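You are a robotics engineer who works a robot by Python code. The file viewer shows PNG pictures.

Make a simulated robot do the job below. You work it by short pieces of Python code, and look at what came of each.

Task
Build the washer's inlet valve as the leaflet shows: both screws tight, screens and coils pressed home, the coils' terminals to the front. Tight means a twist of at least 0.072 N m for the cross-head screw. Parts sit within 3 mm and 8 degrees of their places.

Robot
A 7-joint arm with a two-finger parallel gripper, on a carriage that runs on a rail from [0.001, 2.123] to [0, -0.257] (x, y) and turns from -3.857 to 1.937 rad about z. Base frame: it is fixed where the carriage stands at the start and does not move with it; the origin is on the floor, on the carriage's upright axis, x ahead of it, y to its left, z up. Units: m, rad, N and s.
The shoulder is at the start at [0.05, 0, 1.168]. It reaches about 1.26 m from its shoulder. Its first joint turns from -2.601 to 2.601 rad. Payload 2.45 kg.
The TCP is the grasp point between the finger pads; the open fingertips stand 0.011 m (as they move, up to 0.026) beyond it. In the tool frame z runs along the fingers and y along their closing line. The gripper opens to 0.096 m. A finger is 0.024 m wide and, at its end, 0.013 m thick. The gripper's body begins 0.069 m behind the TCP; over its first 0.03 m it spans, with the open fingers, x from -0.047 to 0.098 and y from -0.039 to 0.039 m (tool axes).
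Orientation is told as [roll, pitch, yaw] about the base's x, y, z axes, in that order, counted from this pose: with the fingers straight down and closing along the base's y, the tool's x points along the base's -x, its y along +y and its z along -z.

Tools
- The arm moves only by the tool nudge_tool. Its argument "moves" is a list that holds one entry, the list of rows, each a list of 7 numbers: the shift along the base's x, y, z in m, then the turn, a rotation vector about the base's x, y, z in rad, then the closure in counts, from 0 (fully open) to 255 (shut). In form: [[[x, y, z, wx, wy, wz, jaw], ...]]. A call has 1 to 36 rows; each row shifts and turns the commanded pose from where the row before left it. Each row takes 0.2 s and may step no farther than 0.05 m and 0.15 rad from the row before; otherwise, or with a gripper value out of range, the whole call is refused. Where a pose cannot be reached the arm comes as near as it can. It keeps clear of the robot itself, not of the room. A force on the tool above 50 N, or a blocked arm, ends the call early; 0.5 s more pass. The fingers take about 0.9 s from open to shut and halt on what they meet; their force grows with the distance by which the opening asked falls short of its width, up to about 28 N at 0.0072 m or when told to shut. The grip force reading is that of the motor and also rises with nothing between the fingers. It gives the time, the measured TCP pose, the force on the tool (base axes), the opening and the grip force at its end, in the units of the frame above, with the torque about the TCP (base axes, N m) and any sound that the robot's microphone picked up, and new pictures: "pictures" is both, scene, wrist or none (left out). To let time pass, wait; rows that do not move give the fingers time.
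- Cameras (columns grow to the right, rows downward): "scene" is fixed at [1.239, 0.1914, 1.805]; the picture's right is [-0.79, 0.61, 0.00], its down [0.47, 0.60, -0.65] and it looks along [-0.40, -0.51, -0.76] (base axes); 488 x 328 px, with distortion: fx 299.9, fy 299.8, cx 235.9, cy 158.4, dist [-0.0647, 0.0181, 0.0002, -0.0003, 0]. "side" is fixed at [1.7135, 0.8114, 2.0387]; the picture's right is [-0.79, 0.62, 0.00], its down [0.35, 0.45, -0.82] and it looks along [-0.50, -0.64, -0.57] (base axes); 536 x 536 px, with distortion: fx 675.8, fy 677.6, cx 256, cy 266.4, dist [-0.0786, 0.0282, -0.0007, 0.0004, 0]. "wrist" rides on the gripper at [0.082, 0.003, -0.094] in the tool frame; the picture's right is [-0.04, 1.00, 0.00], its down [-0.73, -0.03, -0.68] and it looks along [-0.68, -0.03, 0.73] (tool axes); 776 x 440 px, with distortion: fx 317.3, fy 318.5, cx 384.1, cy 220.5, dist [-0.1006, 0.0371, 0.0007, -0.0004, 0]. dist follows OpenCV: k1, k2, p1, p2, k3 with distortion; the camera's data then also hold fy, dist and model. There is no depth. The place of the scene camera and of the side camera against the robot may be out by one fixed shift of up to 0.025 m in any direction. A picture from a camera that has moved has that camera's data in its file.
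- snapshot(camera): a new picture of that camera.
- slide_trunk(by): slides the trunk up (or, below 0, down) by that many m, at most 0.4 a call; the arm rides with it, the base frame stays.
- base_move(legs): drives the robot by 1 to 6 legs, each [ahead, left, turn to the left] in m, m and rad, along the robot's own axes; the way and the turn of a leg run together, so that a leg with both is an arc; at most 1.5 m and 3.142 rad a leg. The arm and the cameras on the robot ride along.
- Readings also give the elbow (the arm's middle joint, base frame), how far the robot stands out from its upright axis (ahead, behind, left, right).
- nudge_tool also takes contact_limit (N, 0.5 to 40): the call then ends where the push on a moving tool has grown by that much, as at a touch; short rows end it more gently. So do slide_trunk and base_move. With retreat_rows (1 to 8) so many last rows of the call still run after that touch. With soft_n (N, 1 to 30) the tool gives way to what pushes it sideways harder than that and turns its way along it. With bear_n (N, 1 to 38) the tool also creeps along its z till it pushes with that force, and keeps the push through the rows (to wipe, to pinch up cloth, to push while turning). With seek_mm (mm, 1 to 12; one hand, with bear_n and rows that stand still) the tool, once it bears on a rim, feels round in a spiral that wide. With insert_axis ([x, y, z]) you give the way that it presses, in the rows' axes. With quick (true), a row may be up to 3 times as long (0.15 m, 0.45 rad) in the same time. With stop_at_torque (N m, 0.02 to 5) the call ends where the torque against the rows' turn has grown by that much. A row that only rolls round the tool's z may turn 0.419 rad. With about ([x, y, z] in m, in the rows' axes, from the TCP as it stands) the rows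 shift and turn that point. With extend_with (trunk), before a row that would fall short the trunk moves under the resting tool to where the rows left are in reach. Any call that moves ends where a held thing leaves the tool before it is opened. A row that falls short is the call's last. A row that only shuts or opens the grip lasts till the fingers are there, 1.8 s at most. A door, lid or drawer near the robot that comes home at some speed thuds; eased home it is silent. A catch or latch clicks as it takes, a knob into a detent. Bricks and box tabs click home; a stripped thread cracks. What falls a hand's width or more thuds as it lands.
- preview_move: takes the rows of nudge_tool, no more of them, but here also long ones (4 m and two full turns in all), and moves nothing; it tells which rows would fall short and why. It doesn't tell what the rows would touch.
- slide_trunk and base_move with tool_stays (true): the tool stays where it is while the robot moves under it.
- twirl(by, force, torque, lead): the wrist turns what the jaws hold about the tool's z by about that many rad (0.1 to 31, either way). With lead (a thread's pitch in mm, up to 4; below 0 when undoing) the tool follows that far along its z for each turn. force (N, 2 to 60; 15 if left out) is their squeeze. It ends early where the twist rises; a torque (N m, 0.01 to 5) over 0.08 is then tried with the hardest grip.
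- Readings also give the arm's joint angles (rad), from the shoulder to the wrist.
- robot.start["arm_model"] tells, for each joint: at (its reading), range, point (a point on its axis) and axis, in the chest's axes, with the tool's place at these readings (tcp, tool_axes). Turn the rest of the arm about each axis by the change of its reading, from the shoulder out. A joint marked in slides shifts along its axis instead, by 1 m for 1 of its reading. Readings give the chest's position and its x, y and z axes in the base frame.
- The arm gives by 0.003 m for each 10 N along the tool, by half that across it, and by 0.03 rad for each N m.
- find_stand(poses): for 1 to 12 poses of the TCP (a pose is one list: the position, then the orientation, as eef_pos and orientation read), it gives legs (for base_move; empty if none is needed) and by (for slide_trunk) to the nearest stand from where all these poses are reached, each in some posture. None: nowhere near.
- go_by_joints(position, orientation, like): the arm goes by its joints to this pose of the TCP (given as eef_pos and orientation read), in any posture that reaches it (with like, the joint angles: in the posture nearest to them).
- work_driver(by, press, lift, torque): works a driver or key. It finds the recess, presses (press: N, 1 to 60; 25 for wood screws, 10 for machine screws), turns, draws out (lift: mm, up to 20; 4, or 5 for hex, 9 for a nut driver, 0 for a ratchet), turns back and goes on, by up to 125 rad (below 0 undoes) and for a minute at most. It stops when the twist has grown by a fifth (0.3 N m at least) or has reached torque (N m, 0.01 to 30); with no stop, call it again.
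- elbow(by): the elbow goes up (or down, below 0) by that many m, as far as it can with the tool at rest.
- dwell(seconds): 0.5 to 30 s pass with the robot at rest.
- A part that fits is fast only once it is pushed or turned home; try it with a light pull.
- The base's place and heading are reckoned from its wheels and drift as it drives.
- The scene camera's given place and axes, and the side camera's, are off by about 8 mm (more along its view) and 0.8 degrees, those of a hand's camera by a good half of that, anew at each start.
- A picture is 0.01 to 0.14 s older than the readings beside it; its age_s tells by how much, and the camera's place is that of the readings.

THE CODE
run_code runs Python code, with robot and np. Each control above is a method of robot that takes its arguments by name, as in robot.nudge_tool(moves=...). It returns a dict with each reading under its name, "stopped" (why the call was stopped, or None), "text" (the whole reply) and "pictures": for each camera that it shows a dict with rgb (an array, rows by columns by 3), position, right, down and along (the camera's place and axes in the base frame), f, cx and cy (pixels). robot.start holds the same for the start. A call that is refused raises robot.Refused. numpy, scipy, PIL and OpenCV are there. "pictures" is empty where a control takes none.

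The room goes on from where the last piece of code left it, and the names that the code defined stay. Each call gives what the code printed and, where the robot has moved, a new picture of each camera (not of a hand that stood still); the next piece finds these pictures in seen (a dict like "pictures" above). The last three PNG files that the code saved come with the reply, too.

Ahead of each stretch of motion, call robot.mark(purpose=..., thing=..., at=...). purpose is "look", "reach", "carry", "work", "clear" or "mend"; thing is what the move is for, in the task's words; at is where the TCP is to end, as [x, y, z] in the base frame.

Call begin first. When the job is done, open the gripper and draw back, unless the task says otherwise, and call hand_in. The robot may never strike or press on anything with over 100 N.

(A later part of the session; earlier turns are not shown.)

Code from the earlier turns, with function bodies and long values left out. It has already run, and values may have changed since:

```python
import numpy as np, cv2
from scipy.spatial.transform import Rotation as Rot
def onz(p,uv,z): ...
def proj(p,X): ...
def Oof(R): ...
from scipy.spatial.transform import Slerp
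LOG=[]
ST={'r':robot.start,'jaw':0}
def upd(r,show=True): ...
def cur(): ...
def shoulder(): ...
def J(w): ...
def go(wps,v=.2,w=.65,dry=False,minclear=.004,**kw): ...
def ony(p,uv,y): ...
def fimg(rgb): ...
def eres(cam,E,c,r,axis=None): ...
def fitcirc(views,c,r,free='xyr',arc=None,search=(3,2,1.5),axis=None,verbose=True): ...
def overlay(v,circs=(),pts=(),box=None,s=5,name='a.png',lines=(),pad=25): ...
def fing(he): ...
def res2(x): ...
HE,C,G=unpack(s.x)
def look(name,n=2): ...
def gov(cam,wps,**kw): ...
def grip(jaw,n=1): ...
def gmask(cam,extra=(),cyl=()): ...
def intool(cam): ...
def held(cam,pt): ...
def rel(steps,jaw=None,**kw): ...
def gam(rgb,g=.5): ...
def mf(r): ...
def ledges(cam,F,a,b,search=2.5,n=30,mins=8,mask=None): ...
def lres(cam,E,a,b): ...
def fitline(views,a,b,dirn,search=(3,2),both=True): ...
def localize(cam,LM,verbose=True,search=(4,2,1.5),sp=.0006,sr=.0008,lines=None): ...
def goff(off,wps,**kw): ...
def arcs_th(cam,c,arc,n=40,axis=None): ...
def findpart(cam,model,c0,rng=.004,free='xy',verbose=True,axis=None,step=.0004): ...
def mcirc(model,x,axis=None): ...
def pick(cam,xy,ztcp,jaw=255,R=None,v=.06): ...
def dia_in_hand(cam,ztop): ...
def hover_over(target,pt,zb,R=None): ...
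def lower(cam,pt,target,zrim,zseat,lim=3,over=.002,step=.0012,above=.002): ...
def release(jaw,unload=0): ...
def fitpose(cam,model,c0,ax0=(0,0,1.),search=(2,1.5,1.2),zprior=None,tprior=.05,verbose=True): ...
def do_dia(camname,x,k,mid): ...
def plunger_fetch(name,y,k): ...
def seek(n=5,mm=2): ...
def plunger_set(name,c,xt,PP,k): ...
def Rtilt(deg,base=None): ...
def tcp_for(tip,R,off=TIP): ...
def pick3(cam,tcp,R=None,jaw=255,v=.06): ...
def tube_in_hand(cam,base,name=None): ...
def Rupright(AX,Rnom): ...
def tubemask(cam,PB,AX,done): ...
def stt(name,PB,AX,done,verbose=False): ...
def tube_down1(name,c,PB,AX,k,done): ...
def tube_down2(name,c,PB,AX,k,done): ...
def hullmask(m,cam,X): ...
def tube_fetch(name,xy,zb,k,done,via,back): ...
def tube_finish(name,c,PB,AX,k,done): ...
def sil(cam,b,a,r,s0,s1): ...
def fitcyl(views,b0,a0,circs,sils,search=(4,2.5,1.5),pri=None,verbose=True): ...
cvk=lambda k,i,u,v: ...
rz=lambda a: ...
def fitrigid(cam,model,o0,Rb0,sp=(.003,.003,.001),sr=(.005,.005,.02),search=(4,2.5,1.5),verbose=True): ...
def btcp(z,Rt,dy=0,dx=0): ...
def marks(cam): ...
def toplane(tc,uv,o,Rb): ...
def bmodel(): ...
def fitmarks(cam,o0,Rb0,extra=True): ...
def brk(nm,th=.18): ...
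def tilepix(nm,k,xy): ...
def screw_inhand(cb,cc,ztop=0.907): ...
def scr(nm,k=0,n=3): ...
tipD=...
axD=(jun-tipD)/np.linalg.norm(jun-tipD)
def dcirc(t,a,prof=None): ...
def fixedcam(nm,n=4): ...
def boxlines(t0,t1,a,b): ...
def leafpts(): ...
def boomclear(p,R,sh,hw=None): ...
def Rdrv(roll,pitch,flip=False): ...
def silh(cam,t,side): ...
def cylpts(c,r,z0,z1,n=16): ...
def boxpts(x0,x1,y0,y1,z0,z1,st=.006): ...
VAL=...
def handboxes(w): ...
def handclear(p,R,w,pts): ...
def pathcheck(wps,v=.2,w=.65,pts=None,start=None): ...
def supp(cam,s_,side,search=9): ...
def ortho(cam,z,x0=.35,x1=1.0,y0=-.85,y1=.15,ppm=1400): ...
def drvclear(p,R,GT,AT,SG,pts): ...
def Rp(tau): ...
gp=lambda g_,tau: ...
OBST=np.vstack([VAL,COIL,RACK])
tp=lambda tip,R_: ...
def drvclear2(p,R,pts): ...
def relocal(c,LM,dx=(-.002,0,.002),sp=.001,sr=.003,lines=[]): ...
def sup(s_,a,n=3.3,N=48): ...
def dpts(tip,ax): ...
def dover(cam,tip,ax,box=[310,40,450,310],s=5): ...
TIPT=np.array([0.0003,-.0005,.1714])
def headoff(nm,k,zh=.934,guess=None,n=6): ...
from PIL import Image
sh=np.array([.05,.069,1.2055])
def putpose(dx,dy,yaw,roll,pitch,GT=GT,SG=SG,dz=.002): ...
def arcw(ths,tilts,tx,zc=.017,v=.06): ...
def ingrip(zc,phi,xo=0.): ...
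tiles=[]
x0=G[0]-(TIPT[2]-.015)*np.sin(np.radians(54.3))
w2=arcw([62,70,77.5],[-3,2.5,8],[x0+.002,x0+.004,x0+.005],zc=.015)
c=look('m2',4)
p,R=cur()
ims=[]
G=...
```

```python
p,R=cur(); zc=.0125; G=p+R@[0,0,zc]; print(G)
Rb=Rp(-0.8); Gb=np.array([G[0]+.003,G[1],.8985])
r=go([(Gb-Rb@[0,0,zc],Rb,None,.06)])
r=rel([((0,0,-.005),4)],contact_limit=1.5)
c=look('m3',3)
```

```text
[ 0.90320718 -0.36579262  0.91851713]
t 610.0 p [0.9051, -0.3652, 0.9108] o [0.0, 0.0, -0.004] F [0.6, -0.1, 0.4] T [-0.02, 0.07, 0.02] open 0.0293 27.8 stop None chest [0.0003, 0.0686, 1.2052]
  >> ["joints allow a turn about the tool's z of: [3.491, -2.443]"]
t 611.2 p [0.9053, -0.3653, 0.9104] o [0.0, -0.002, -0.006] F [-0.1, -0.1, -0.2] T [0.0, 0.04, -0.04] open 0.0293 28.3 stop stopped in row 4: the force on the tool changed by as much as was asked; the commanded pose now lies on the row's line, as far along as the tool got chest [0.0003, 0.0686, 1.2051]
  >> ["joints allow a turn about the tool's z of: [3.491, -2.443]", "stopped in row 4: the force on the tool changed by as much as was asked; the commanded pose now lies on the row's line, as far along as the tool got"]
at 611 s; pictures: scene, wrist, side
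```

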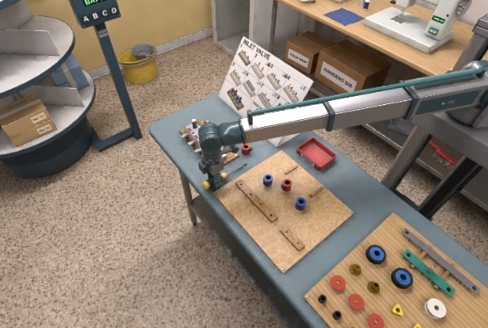

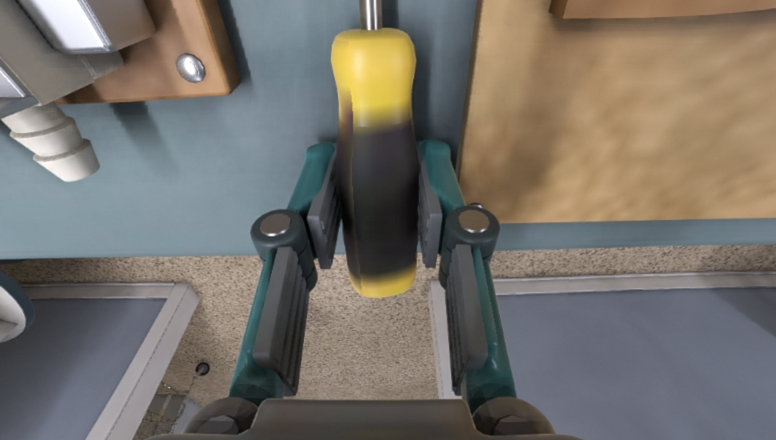

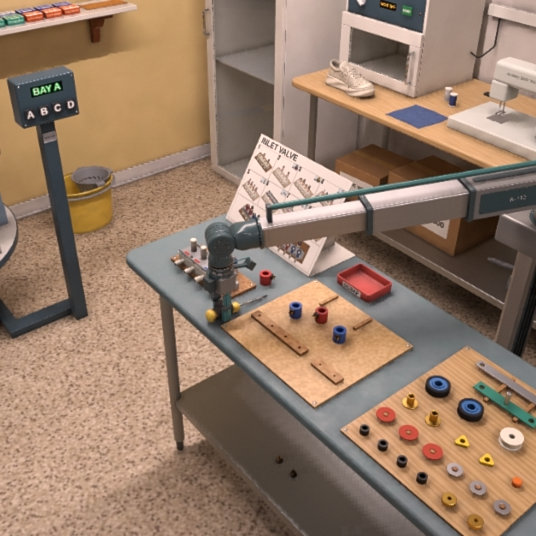

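```python
j=J(.035)
rows=[[0,0,0,0,0,0,j],[.0055,0,.003,0,.01,0,j],[.0055,0,.0032,0,.01,0,j],[0,0,0,0,0,0,j],[0,0,0,0,0,0,255]]
r=upd(robot.nudge_tool(moves=[rows])); ST['jaw']=255
c=look('m4',4); p,R=cur()
def ingrip2(zc,s,phi):
    a=-np.array([np.sin(np.radians(phi)),0,np.cos(np.radians(phi))]); return np.array([0,0.,zc])-a*s,a
ims=[]
for zc,s in ((.018,.165),(.021,.165),(.021,.168)):
    t_,a_=ingrip2(zc,s,85); ims.append(dover(c,t_,a_,box=[320,0,440,300],s=3))
Image.fromarray(np.hstack(ims)).save('a.png')
```

```text
t 613.2 p [0.9159, -0.3651, 0.9164] o [0.001, 0.018, 0.005] F [0.1, -0.1, 0.3] T [-0.01, 0.0, 0.04] open 0.0304 27.9 stop None chest [0.0003, 0.0686, 1.2052]
  >> ['mean force: [0.1, -0.42, 0.25]', "joints allow a turn about the tool's z of: [3.316, -2.443]"]
at 613 s; pictures: scene, wrist, side, a.png
```

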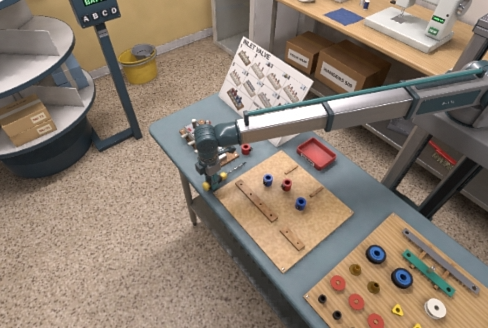

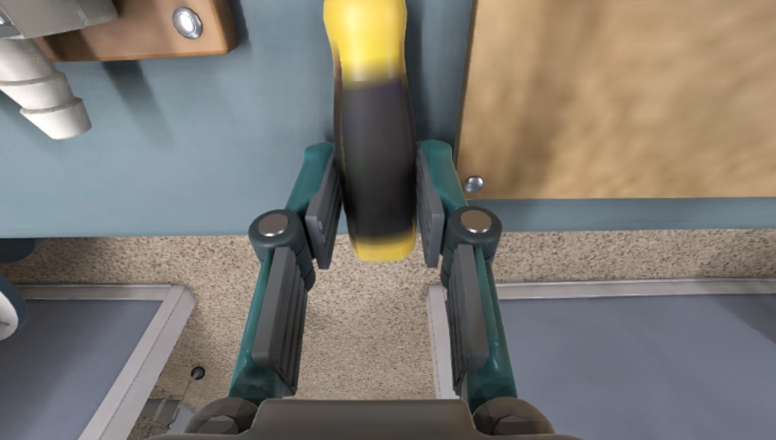

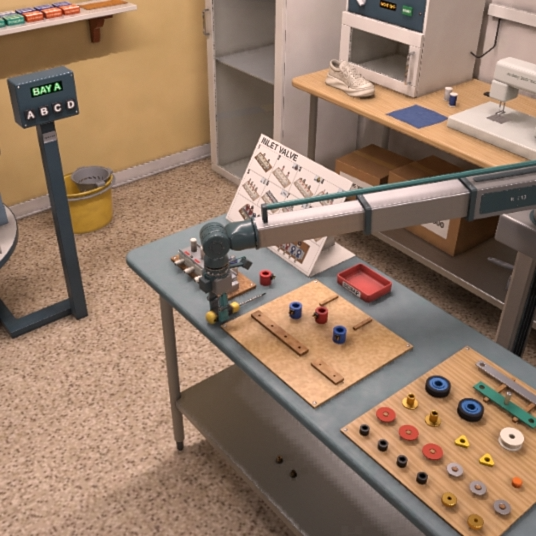

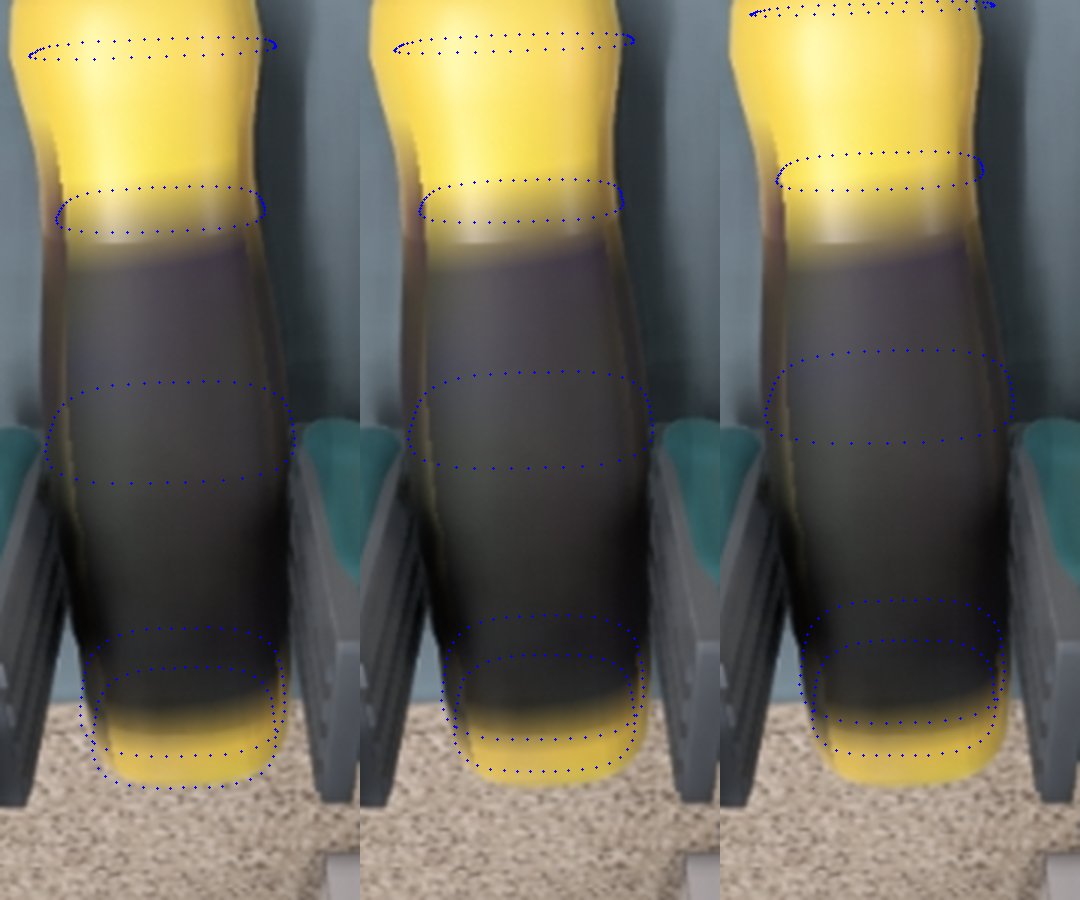

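```python
GT=np.array([0,0,.020]); SG=.165
res=[]
for dx in (-.01,-.005,0,.005,.01,.015,.02):
  for dy in (.005,.01,.015,.02):
    for yaw in (0,3,6,9,12):
      for roll in (33,35,37,39):
            p_,R_,t0,a,disp=putpose(dx,dy,yaw,roll,5,GT,SG,dz=.002)
            b=boomclear(p_,R_,sh)
            if b[1]>1.05 or max(disp)>.03: continue
            h=handclear(p_,R_,.019,VAL)
            res.append((round(min(b[0],h),4),dx,dy,yaw,roll,b,round(h,4),np.round(disp,3)))
res.sort(key=lambda x:-x[0])
for x in res[:10]: print(x)
_,dx,dy,yaw,roll=res[0][:5]
pF,RF,t0F,aF,_=putpose(dx,dy,yaw,roll,5,GT,SG,dz=.002); print(pF,Oof(RF),t0F,aF)
TIP2,AX2=ingrip2(.020,.165,85)
p,R=cur(); Sl=Slerp([0,1],Rot.from_matrix([R,RF]))
wpsB=[(p+[0,0,.03],R,None,.08),([.885,-.42,1.025],Sl(.25).as_matrix(),None),([.85,-.60,1.03],Sl(.9).as_matrix(),None),([pF[0],pF[1]+.02,.985],RF,None,.12),(pF+[0,.003,.02],RF,None,.08)]
Pp,Rr,Jj=pathcheck(wpsB,pts=OBST)
print([int(1000*drvclear(a,b,GT,AX2,SG,OBST)) for a,b in zip(Pp,Rr)])
print([int(1000*boomclear(a,b,shoulder())[0]) for a,b in zip(Pp,Rr)])
```

```text
(np.float64(0.0062), 0.015, 0.015, 12, 37, (0.0076, 1.0479), np.float64(0.0062), array([0.024, 0.015, 0.019, 0.027]))
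(np.float64(0.0057), 0.005, 0.02, 9, 35, (0.0069, 1.0465), np.float64(0.0057), array([0.007, 0.011, 0.018, 0.026]))
(0.0057, 0.01, 0.015, 12, 37, (0.0057, 1.0442), np.float64(0.0061), array([0.022, 0.01 , 0.015, 0.025]))
(np.float64(0.0057), 0.015, 0.01, 12, 39, (0.007, 1.0474), np.float64(0.0057), array([0.028, 0.015, 0.016, 0.023]))
(np.float64(0.0055), 0.01, 0.02, 12, 35, (0.0062, 1.0449), np.float64(0.0055), array([0.017, 0.012, 0.02 , 0.03 ]))
(np.float64(0.0053), 0.005, 0.015, 9, 37, (0.0066, 1.046), np.float64(0.0053), array([0.012, 0.007, 0.014, 0.022]))
(np.float64(0.0052), 0.01, 0.015, 9, 37, (0.0085, 1.0498), np.float64(0.0052), array([0.014, 0.011, 0.016, 0.023]))
(np.float64(0.0051), -0.005, 0.02, 6, 35, (0.0057, 1.0445), np.float64(0.0051), array([0.007, 0.014, 0.019, 0.024]))
(np.float64(0.0051), 0, 0.02, 6, 35, (0.0076, 1.0483), np.float64(0.0051), array([0.003, 0.013, 0.018, 0.024]))
(0.0051, 0, 0.02, 9, 35, (0.0051, 1.0427), np.float64(0.0057), array([0.006, 0.01 , 0.018, 0.026]))
[ 0.84498249 -0.73860326  0.9143915 ] [-0.64410149  0.00306776  0.03736105] [ 0.6814127  -0.76537659  0.88740372] [0.99375363 0.0895168  0.06663678]
20 rows boom (0.0128, 1.0434, 0.9539) hand [20 21 29 50 54 60 56 47 43 42 40 31 26 30 34 46 48 38 29 25 22]
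[17, 18, 23, 23, 29, 34, 21, 22, 23, 25, 28, 21, 19, 29, 46, 56, 59, 56, 54, 51, 50]
[150, 151, 154, 155, 154, 151, 143, 131, 118, 104, 91, 79, 68, 57, 46, 36, 28, 23, 18, 14, 12]
at 613 s; pictures: none, as the robot has not moved
```

```python
r=go(wpsB[:1]); c=look('m5',2)
d=np.abs(C['m5']['rgb'][0:260,340:410].astype(float)-C['m4']['rgb'][0:260,340:410]).mean(); print('change in the handle picture',d,r['opening'])
if d<12 and abs(r['opening']-.0304)<.0015:
    wpsB[1]=([.885,-.42,1.032],wpsB[1][1],None); wpsB[2]=([.85,-.60,1.037],wpsB[2][1],None)
    r=go(wpsB[1:]); c=look('m6',4)
```

```text
t 614.4 p [0.9165, -0.3652, 0.9439] o [0.001, 0.018, 0.004] F [-1.1, 0.8, -0.4] T [0.05, -0.06, 0.0] open 0.0304 27.8 stop None chest [0.0003, 0.0686, 1.2052]
  >> ["joints allow a turn about the tool's z of: [3.316, -2.443]"]
change in the handle picture 5.913113553113553 0.0304
t 618.5 p [0.8444, -0.7379, 0.9365] o [-0.64, 0.005, 0.032] F [-1.2, 0.8, -0.8] T [0.05, -0.06, -0.01] open 0.0304 27.7 stop None chest [0.0004, 0.0685, 1.2052]
  >> ["joints allow a turn about the tool's z of: [3.491, -2.443]"]
at 618 s; pictures: scene, wrist, side
```

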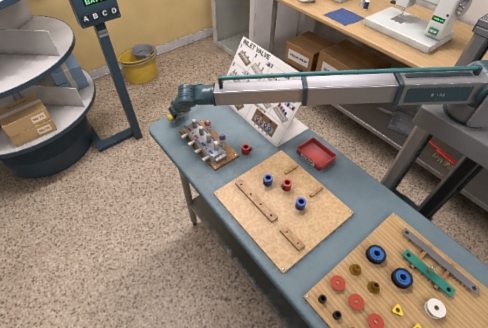

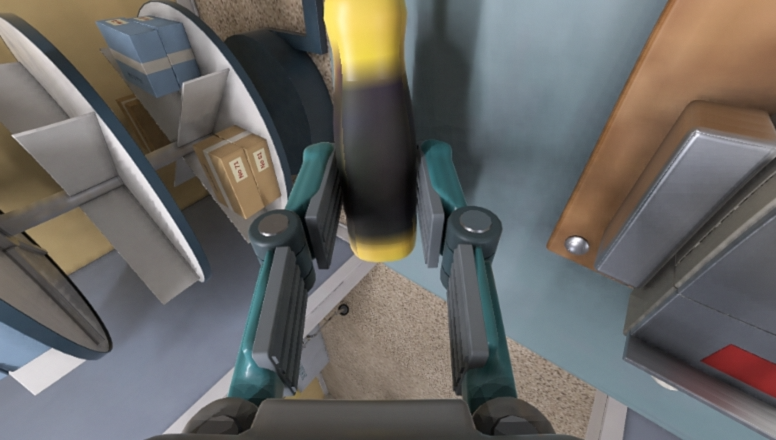

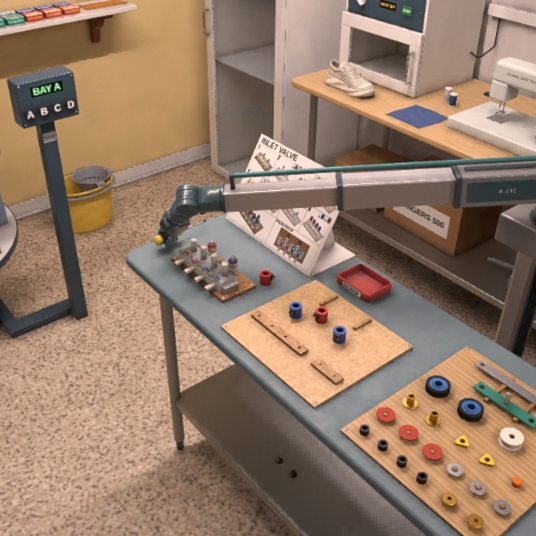

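```python
r=rel([((0,-.0005,-.014),3),((0,0,-.010),7)],contact_limit=2.2)
c=look('m7',4); p,R=cur(); print('handle',p+R@GT,'tip',p+R@TIP2, boomclear(p,R,shoulder()), handclear(p,R,.019,VAL))
```

```text
t 621.1 p [0.845, -0.7379, 0.9159] o [-0.64, 0.003, 0.032] F [0.5, -1.0, 0.1] T [-0.03, -0.06, -0.02] open 0.0304 27.8 stop stopped in row 10: the force on the tool changed by as much as was asked; the commanded pose now lies on the row's line, as far along as the tool got chest [0.0003, 0.0686, 1.2051]
  >> ["joints allow a turn about the tool's z of: [3.491, -2.443]", "stopped in row 10: the force on the tool changed by as much as was asked; the commanded pose now lies on the row's line, as far along as the tool got"]
handle [ 0.84533404 -0.74983933  0.89985816] tip [ 0.68128699 -0.76368312  0.88881663] (0.0081, 1.0477) 0.006884614077308636
at 621 s; pictures: scene, wrist, side
```

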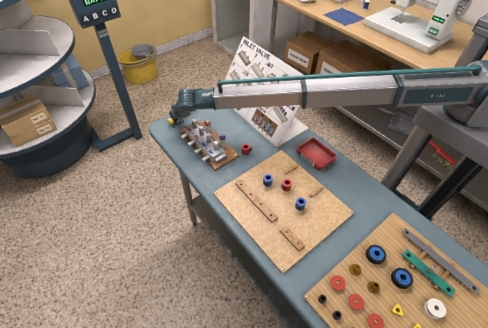

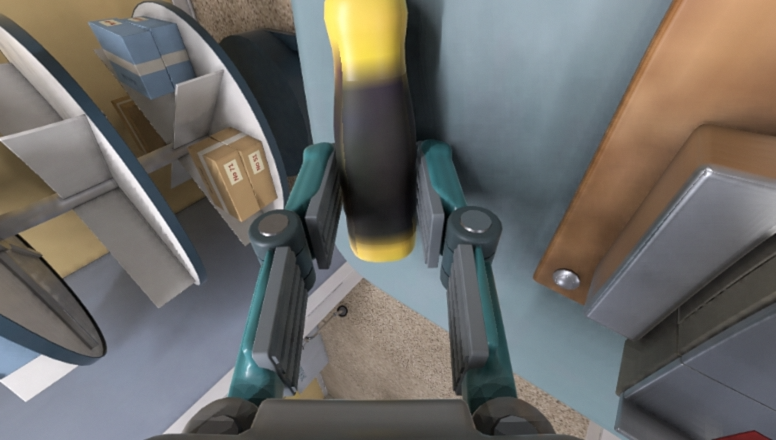

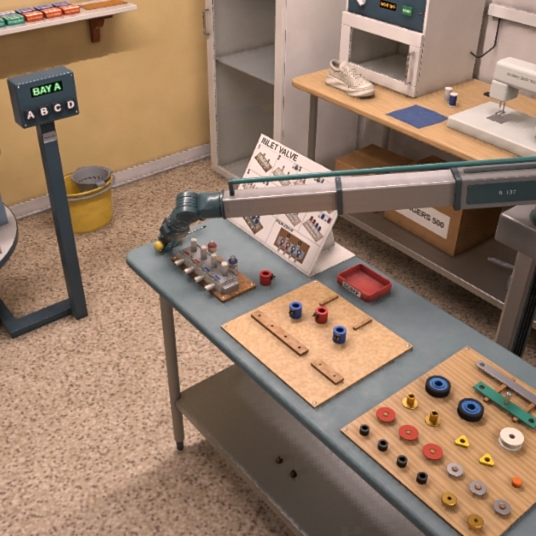

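```python
robot.mark(purpose='clear',thing='screwdriver',at=[0.845,-0.70,0.99])
p,R=cur(); j=J(.0355); d=-R[:,1]*.0022
r=upd(robot.nudge_tool(moves=[[[*map(float,d),0,0,0,j],[0,0,0,0,0,0,j],[0,0,0,0,0,0,j],[0,0,0,0,0,0,j]]])); ST['jaw']=j
c=look('m8',4)
Image.fromarray(np.hstack([(255*(cv2.resize(C[n]['rgb'][0:300,300:470],None,fx=3,fy=3,interpolation=cv2.INTER_CUBIC)/255.)**.7).astype(np.uint8) for n in ('m7','m8')])).save('a.png')
```

```text
t 622.2 p [0.8447, -0.7387, 0.9166] o [-0.642, 0.003, 0.031] F [-0.6, -1.7, 1.8] T [-0.09, 0.02, 0.04] open 0.0358 1.6 stop None chest [0.0001, 0.0687, 1.2052]
  >> ['mean force: [0.03, -1.14, 2.14]', "joints allow a turn about the tool's z of: [3.491, -2.443]"]
at 622 s; pictures: scene, wrist, side, a.png
```

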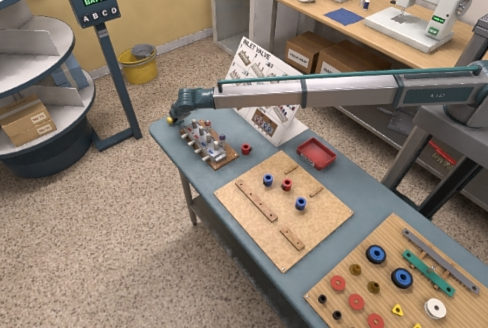

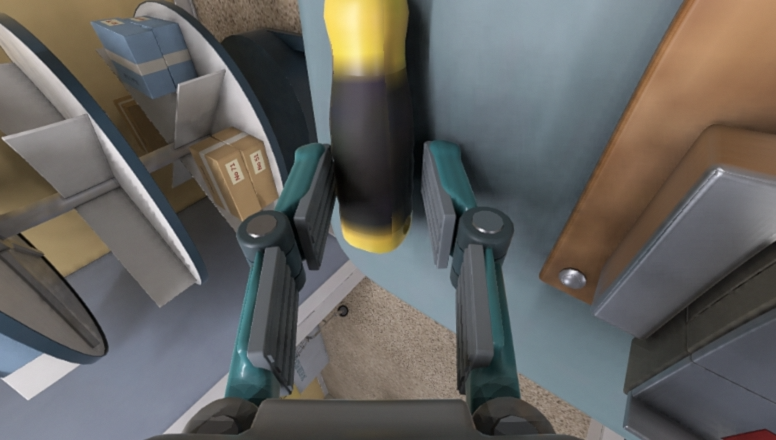

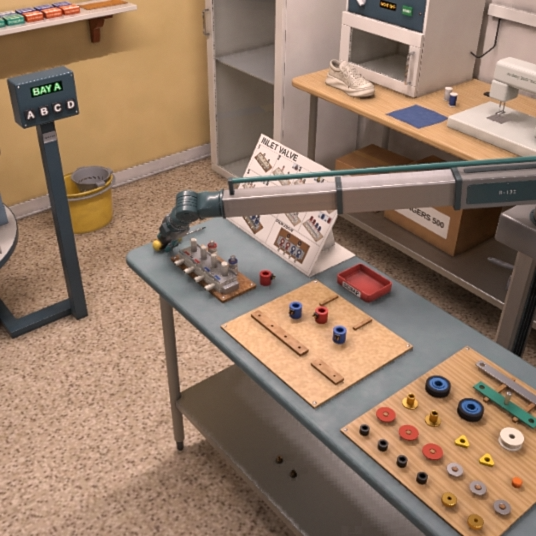

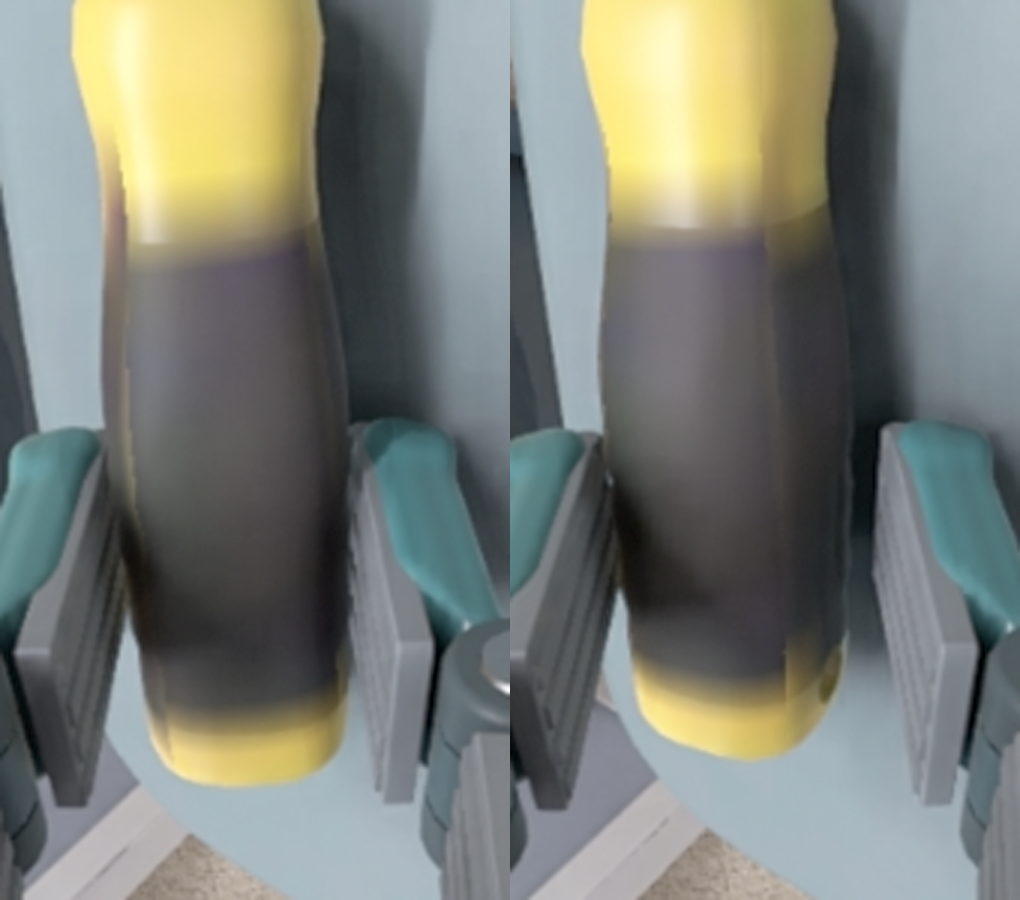

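```python
c=C['m8']
# handle outline at the belly and at the collar, taken at axis height
for v_,(a,b) in ((165,(333,413)),(215,(339,411)),(15,(324,408))):
    z=.8957 if v_>100 else .893
    print(v_,onz(c,[(a+b)/2,v_],z).round(4))
for x in (.825,.835,.845):
  for roll in (40,44,48):
    Rk=Rot.from_rotvec([0,0,np.radians(12)]).as_matrix()@Rdrv(roll,3); E=np.array([0,.0097,.026])
    out=[]
    for P in ((-.772,.912),(-.768,.906),(-.744,.913),(-.733,.912)):
        q=np.array([x,*P])-Rk@E; out.append((boomclear(q,Rk,shoulder()),round(float(handclear(q,Rk,0.0,VAL)),4)))
    print(x,roll,out)
```

```text
165 [ 0.8469 -0.7581  0.8957]
215 [ 0.8749 -0.7578  0.8957]
15 [ 0.7924 -0.7615  0.893 ]
0.825 40 [((-0.0043, 1.0346), 0.0339), ((-0.004, 1.0325), 0.027), ((0.0052, 1.0159), 0.0207), ((0.0094, 1.0089), 0.012)]
0.825 44 [((-0.0024, 1.0267), 0.0248), ((-0.0021, 1.0247), 0.0178), ((0.008, 1.0082), 0.0127), ((0.0118, 1.0013), 0.0047)]
0.825 48 [((-0.0006, 1.0197), 0.0154), ((-0.0003, 1.0178), 0.0082), ((0.008, 1.0015), 0.0046), ((0.0099, 0.9946), -0.0028)]
0.835 40 [((-0.0017, 1.0419), 0.0342), ((-0.0016, 1.0399), 0.0273), ((0.0089, 1.0234), 0.0204), ((0.0132, 1.0164), 0.0123)]
0.835 44 [((0.0007, 1.0341), 0.025), ((0.0007, 1.0321), 0.0179), ((0.0118, 1.0158), 0.0125), ((0.0161, 1.0089), 0.0049)]
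0.835 48 [((0.0026, 1.0272), 0.0155), ((0.003, 1.0253), 0.0084), ((0.013, 1.0091), 0.0043), ((0.0145, 1.0023), -0.0027)]
0.845 40 [((0.0014, 1.0494), 0.0344), ((0.0017, 1.0473), 0.0275), ((0.0127, 1.031), 0.0202), ((0.0169, 1.024), 0.0125)]
0.845 44 [((0.0041, 1.0416), 0.0252), ((0.0044, 1.0396), 0.0181), ((0.0156, 1.0234), 0.0122), ((0.0199, 1.0165), 0.0051)]
0.845 48 [((0.0064, 1.0347), 0.0156), ((0.0067, 1.0329), 0.0085), ((0.018, 1.0167), 0.0041), ((0.0194, 1.01), -0.0026)]
at 622 s; pictures: none, as the robot has not moved
```

```python
Rk=lambda roll:Rot.from_rotvec([0,0,np.radians(11)]).as_matrix()@Rdrv(roll,3); E=np.array([0,.0097,.026])
Q=lambda y,z,roll,x=.854:np.array([x,y,z])-Rk(roll)@E
p,R=cur()
w3=[(p+[0,.003,.032],R,None,.1),(Q(-.762,.921,43),Rk(43),255,.1),(Q(-.774,.914,45),Rk(45),255,.05),(Q(-.774,.9075,45),Rk(45),255,.04)]
Pp,Rr,Jj=pathcheck(w3); print([int(1000*boomclear(a,b,shoulder())[0]) for a,b in zip(Pp,Rr)])
print(np.array([a+b@[0,.0097+.048*(1-j/255),.026] for a,b,j in zip(Pp,Rr,Jj)]).round(4))
w4=[(Q(-.7698,.9065,45),Rk(45),255,.025),(Q(-.7622,.9092,44),Rk(44),255,.025),(Q(-.754,.9117,43),Rk(43),255,.025),(Q(-.7456,.9128,42),Rk(42),255,.025),(Q(-.7355,.912,41),Rk(41),255,.025)]
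Pp,Rr,Jj=pathcheck(w4,start=(w3[-1][0],w3[-1][1])); print([int(1000*boomclear(a,b,shoulder())[0]) for a,b in zip(Pp,Rr)])
```

```text
7 rows boom (0.0074, 1.0504, 1.0435) hand [ 8 12 24 32 27 25 22 21]
[8, 9, 13, 15, 13, 10, 7, 7]
[[ 0.8444 -0.7323  0.8793]
 [ 0.8444 -0.7317  0.8856]
 [ 0.8447 -0.731   0.9031]
 [ 0.8481 -0.7418  0.9145]
 [ 0.8528 -0.7595  0.9187]
 [ 0.854  -0.7702  0.9159]
 [ 0.854  -0.774   0.9099]
 [ 0.854  -0.774   0.9075]]
10 rows boom (0.0074, 1.0504, 1.0324) hand [21 20 18 17 16 15 14 15 16 13 12]
[7, 7, 8, 10, 11, 13, 15, 17, 19, 20, 21]
at 622 s; pictures: none, as the robot has not moved
```

```python
robot.mark(purpose='mend',thing='screwdriver (roll it back the same side up)',at=[float(v) for v in w4[-1][0]])
w3[0]=(p+[0,.003,.034],R,None,.1); w3[1]=(Q(-.762,.924,43),Rk(43),255,.1)
r=go(w3); c=look('m9',3); p,R=cur(); print('edge',p+R@E)
```

```text
t 624.2 p [0.8511, -0.7632, 0.9327] o [-0.786, -0.027, 0.038] F [0.5, 0.0, -1.1] T [0.0, 0.0, -0.05] open 0.0001 21.5 stop None chest [0.0003, 0.0686, 1.2052]
  >> ["joints allow a turn about the tool's z of: [3.491, -2.443]"]
edge [ 0.85221927 -0.77470682  0.90747243]
at 624 s; pictures: scene, wrist, side
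```

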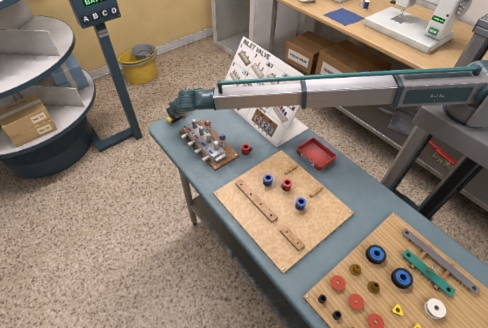

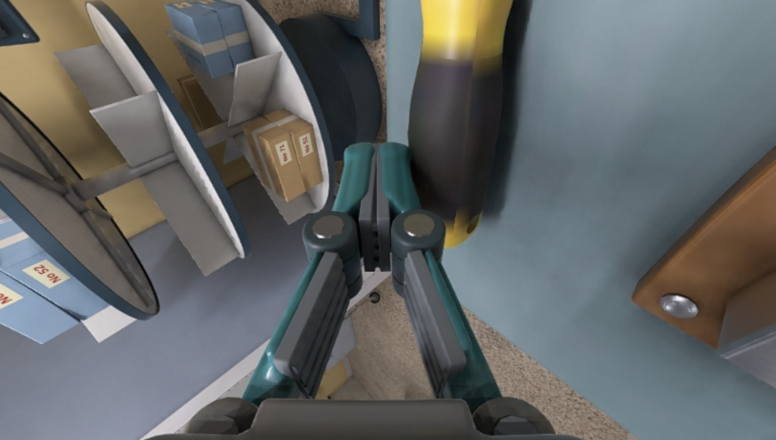

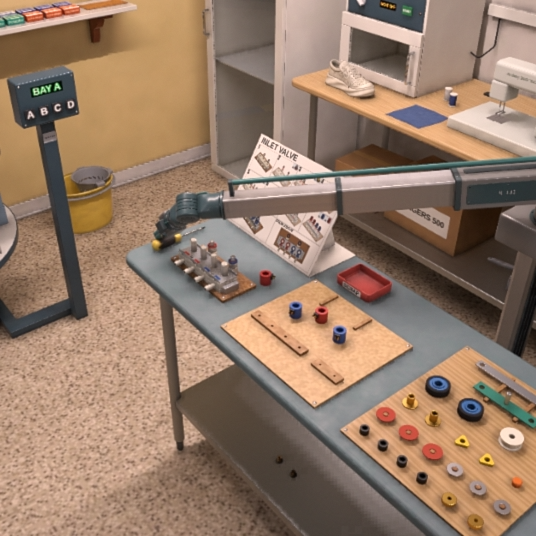

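```python
r=go(w4,contact_limit=12); c=look('m10',3); p,R=cur(); print('edge',p+R@E)
```

```text
t 626.8 p [0.8554, -0.7232, 0.9382] o [-0.714, -0.028, 0.034] F [0.4, -0.1, 0.3] T [0.01, 0.0, -0.01] open 0.0001 22.0 stop None chest [0.0004, 0.0686, 1.2052]
  >> ["joints allow a turn about the tool's z of: [3.491, -2.443]"]
edge [ 0.85645712 -0.7328653   0.91220857]
at 627 s; pictures: scene, wrist, side
```

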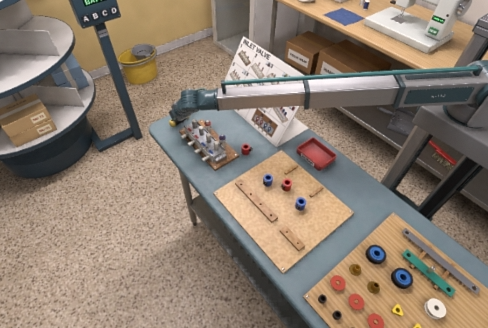

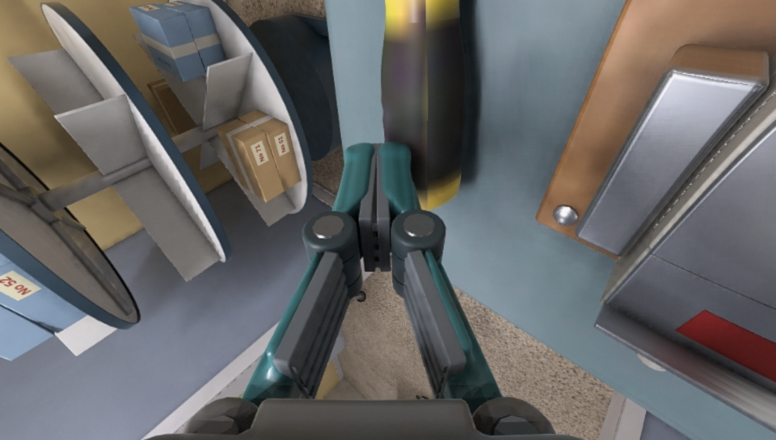

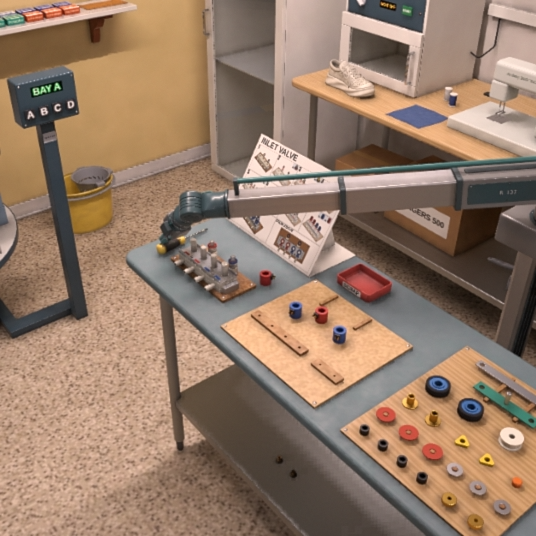

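```python
c=C['m10']
A=onz(c,[(384+465)/2,110],.8957); B=onz(c,[(386+459)/2,5],.8935); print(A,B,np.degrees(np.arctan2(A[1]-B[1],A[0]-B[0])),'orig yaw',np.degrees(np.arctan2(axD[1],axD[0])))
print('rear',onz(c,[438,207],.893),'orig rear',tipD+axD*.203)
sd=fixedcam('side'); sd['rgb']=seen['side']['rgb']
im=overlay(sd,[],pts=np.array([tipD,tipD+axD*.1,tipD+axD*.203]),box=[140,210,230,270],s=10,name='a.png')
```

```text
[ 0.83848281 -0.7355276   0.8957    ] [ 0.80220961 -0.74053877  0.8935    ] 7.865679408442326 orig yaw -6.852718560753143
rear [ 0.88734842 -0.72534394  0.893     ] orig rear [ 0.86802673 -0.7701303   0.89893098]
a.png box [140, 210, 230, 270] s 10
at 627 s; pictures: a.png
```

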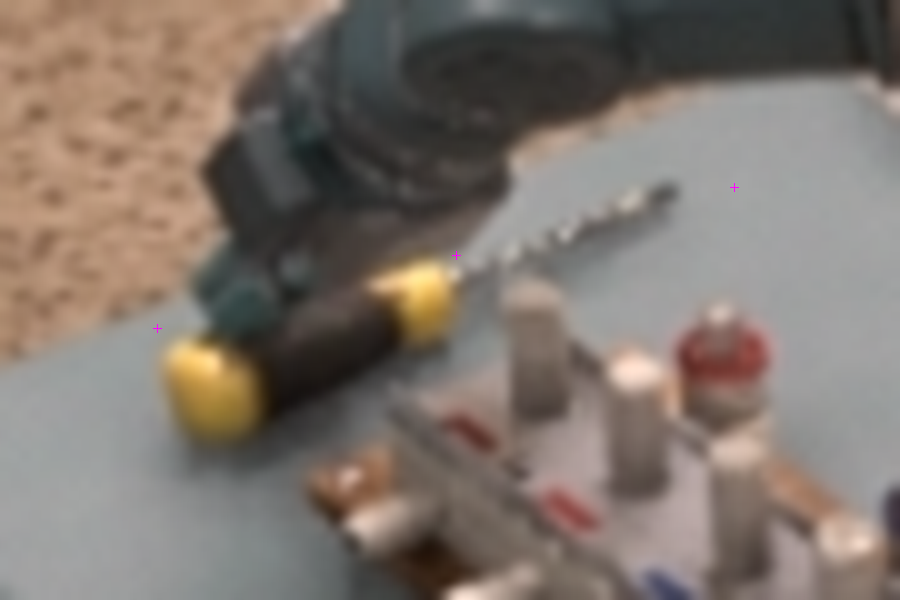

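```python
def dworld(cam,tip,ax,box,s=4):
    im=overlay(cam,[],box=box,s=s,name=None); im=(255*(im/255.)**.7).astype(np.uint8); uv=(proj(cam,dpts(tip,ax))-box[:2]+.5)*s-.5
    for q in uv: cv2.circle(im,tuple(map(int,np.round(q))),1,(0,0,255),-1)
    return im
ims=[]
for gx,gy,yw in ((.846,-.7345,8),(.846,-.7345,10),(.848,-.733,9)):
    a=np.array([np.cos(np.radians(yw))*.9978,np.sin(np.radians(yw))*.9978,.0666]); t0=np.array([gx,gy,.8964])-a*.165
    ims.append(dworld(C['m10'],t0,a,[370,0,480,230])); print([round(float(np.linalg.norm(t0+a*s-tipD-axD*s)),4) for s in (0,.1,.13,.15,.203)])
Image.fromarray(np.hstack(ims)).save('a.png')
s0=robot.start['pictures']['side']['rgb'] if 'side' in robot.start['pictures'] else None
print(robot.start['pictures'].keys())
if s0 is not None:
    f=lambda im:cv2.resize(im[210:270,140:230],None,fx=10,fy=10,interpolation=cv2.INTER_CUBIC)
    Image.fromarray(np.vstack([f(s0),f(seen['side']['rgb'])])).save('b.png')
```

```text
[0.0197, 0.0213, 0.0271, 0.0314, 0.0438]
[0.0241, 0.0202, 0.0262, 0.031, 0.0449]
[0.0225, 0.0232, 0.0291, 0.0335, 0.0465]
dict_keys(['scene', 'wrist', 'side'])
at 627 s; pictures: a.png, b.png
```

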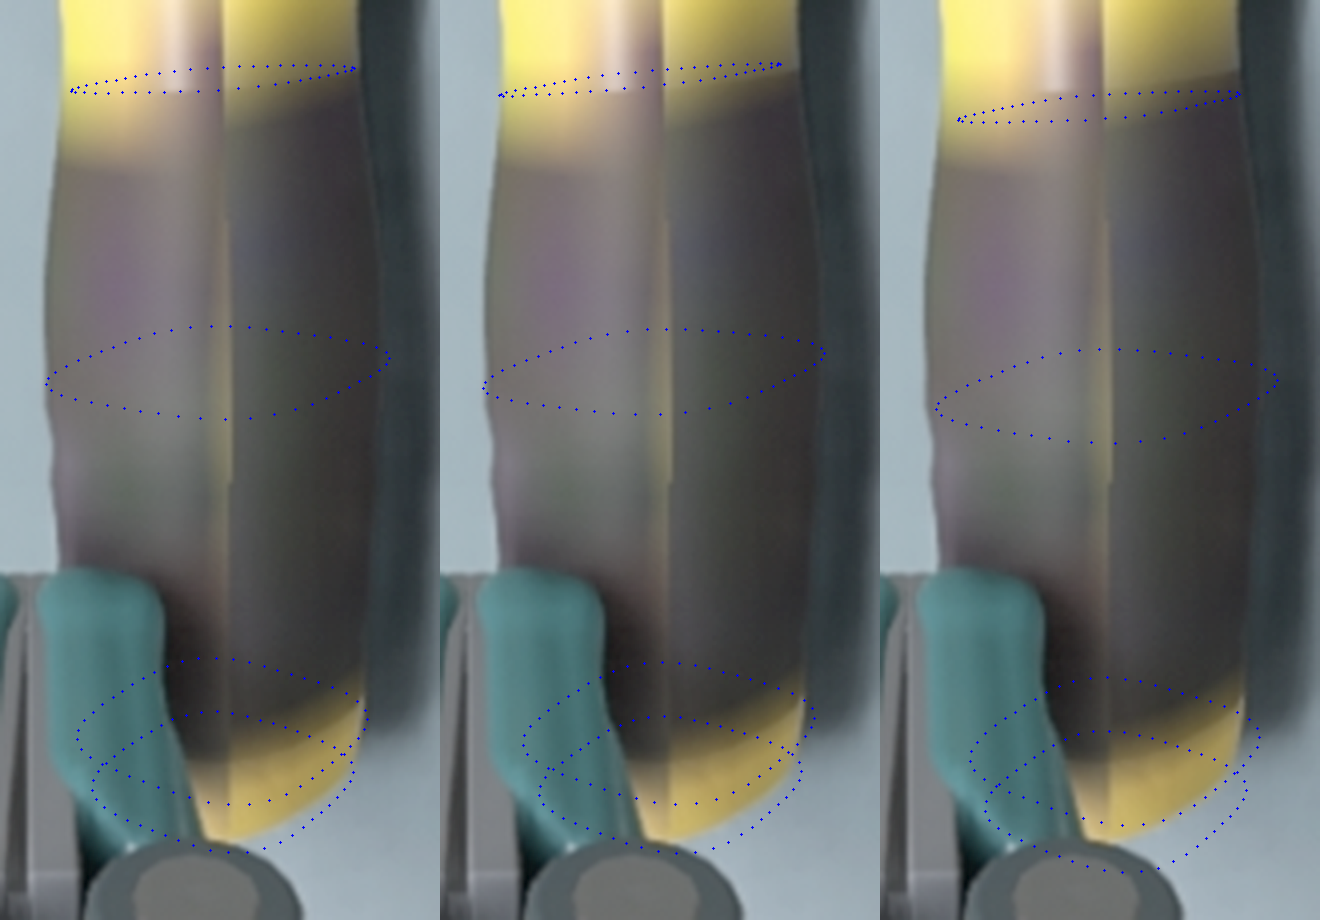

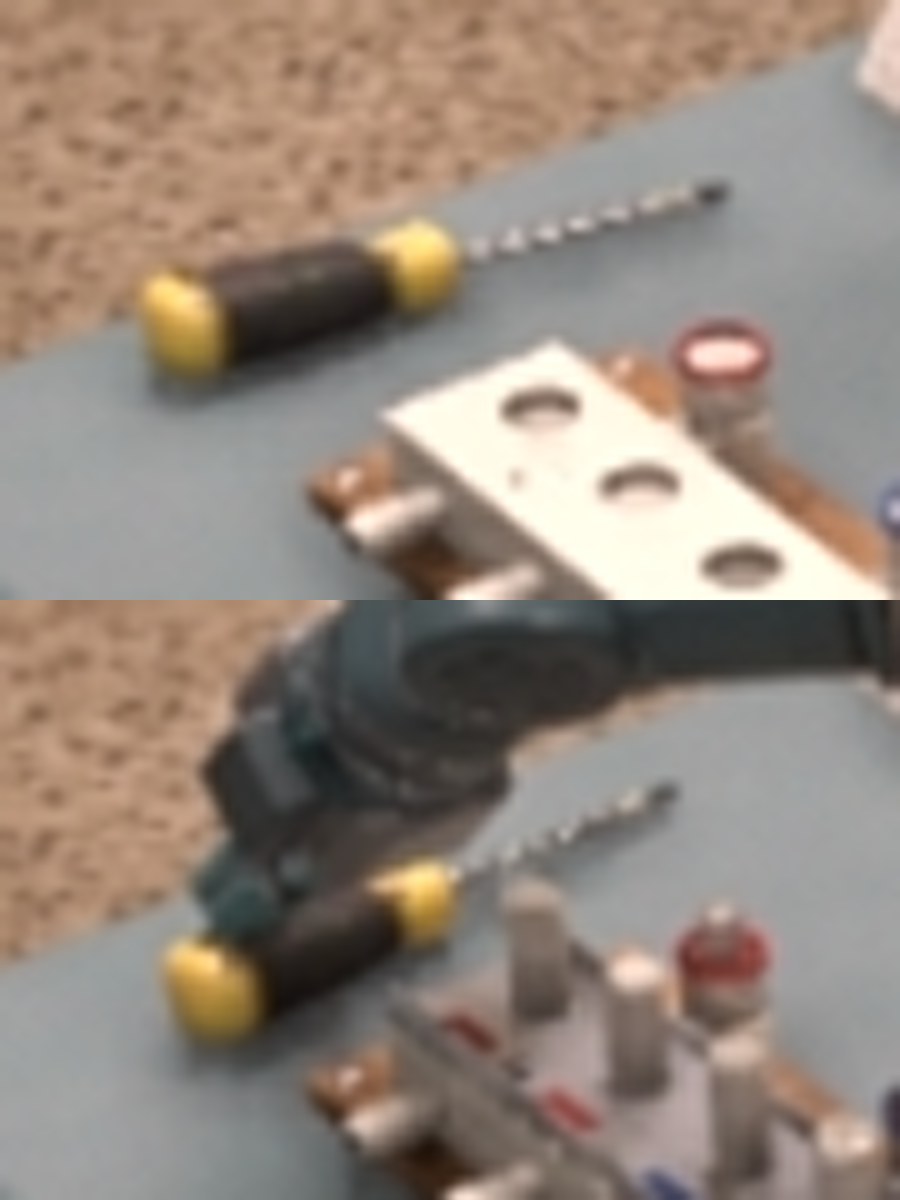

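```python
COIL={'rA':[.7135,-.418,.913],'rB':[.710,-.186,.920],'bA':[.752,-.244,.920],'bB':[.7273,-.099,.920]}
def orth2(cam,cen,h=.042,ppm=5000,z=None):
    z=cen[2] if z is None else z
    xs=np.arange(cen[0]-h,cen[0]+h,1/ppm)[:int(2*h*ppm)]; ys=np.arange(cen[1]-h,cen[1]+h,1/ppm)[:int(2*h*ppm)]; X,Y=np.meshgrid(xs,ys,indexing='ij')
    uv=proj(cam,np.c_[X.ravel(),Y.ravel(),np.full(X.size,z)])
    im=cv2.remap(cam['rgb'],uv[:,0].reshape(X.shape).astype(np.float32),uv[:,1].reshape(X.shape).astype(np.float32),cv2.INTER_CUBIC)
    im=(255*(im/255.)**.75).astype(np.uint8); n=im.shape[0]
    cv2.line(im,(n//2,0),(n//2,n),(0,255,0),1); cv2.line(im,(0,n//2),(n,n//2),(0,255,0),1); return im
rows_=[]
for k,q in COIL.items():
    cand=[]
    for nm,cc in C.items():
        if 'rgb' not in cc: continue
        d=np.array(q)-cc['position']; uv=proj(cc,np.array([q]))[0]
        if d@cc['along']>.05 and 30<uv[0]<746 and 25<uv[1]<400 and not(200<uv[0]<570 and uv[1]>120): cand.append((np.linalg.norm(d)/(-d[2]/np.linalg.norm(d))**2,nm))
    cand.sort(); print(k,[(round(a,2),b) for a,b in cand[:8]]); ims=[]
    for a,nm in cand[:4]:
        im=orth2(C[nm],q,ppm=4500); cv2.putText(im,k+' '+nm,(4,18),0,.6,(255,255,0),2); ims.append(im)
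    while len(ims)<4: ims.append(ims[0]*0)
    rows_.append(np.hstack(ims))
Image.fromarray(np.vstack(rows_)).save('a.png')
```

```text
rA [(np.float64(0.29), 'd4c'), (np.float64(0.29), 'd4d'), (np.float64(0.29), 'd4b'), (np.float64(0.29), 'd4e'), (np.float64(0.3), 'd4f'), (np.float64(0.73), 'w3'), (np.float64(2.58), 'd2'), (np.float64(3.77), 'd2a')]
rB [(np.float64(0.49), 'p3'), (np.float64(0.61), 'p3a'), (np.float64(0.73), 'p4'), (np.float64(0.74), 'tB'), (np.float64(0.96), 'p4a'), (np.float64(1.71), 'g1a'), (np.float64(1.75), 'g1b'), (np.float64(2.07), 'g2')]
bA [(np.float64(0.24), 'p1'), (np.float64(0.25), 'p1a'), (np.float64(0.33), 'm0'), (np.float64(0.38), 'p2a'), (np.float64(0.74), 'tB'), (np.float64(0.82), 'k3'), (np.float64(1.02), 'tBa'), (np.float64(1.26), 'b1')]
bB [(np.float64(0.34), 'p4'), (np.float64(0.4), 'p4a'), (np.float64(0.42), 'v5'), (np.float64(0.59), 's1'), (np.float64(0.59), 'g1a'), (np.float64(0.6), 'g1b'), (np.float64(0.61), 's1c'), (np.float64(0.77), 's1a')]
at 627 s; pictures: a.png
```

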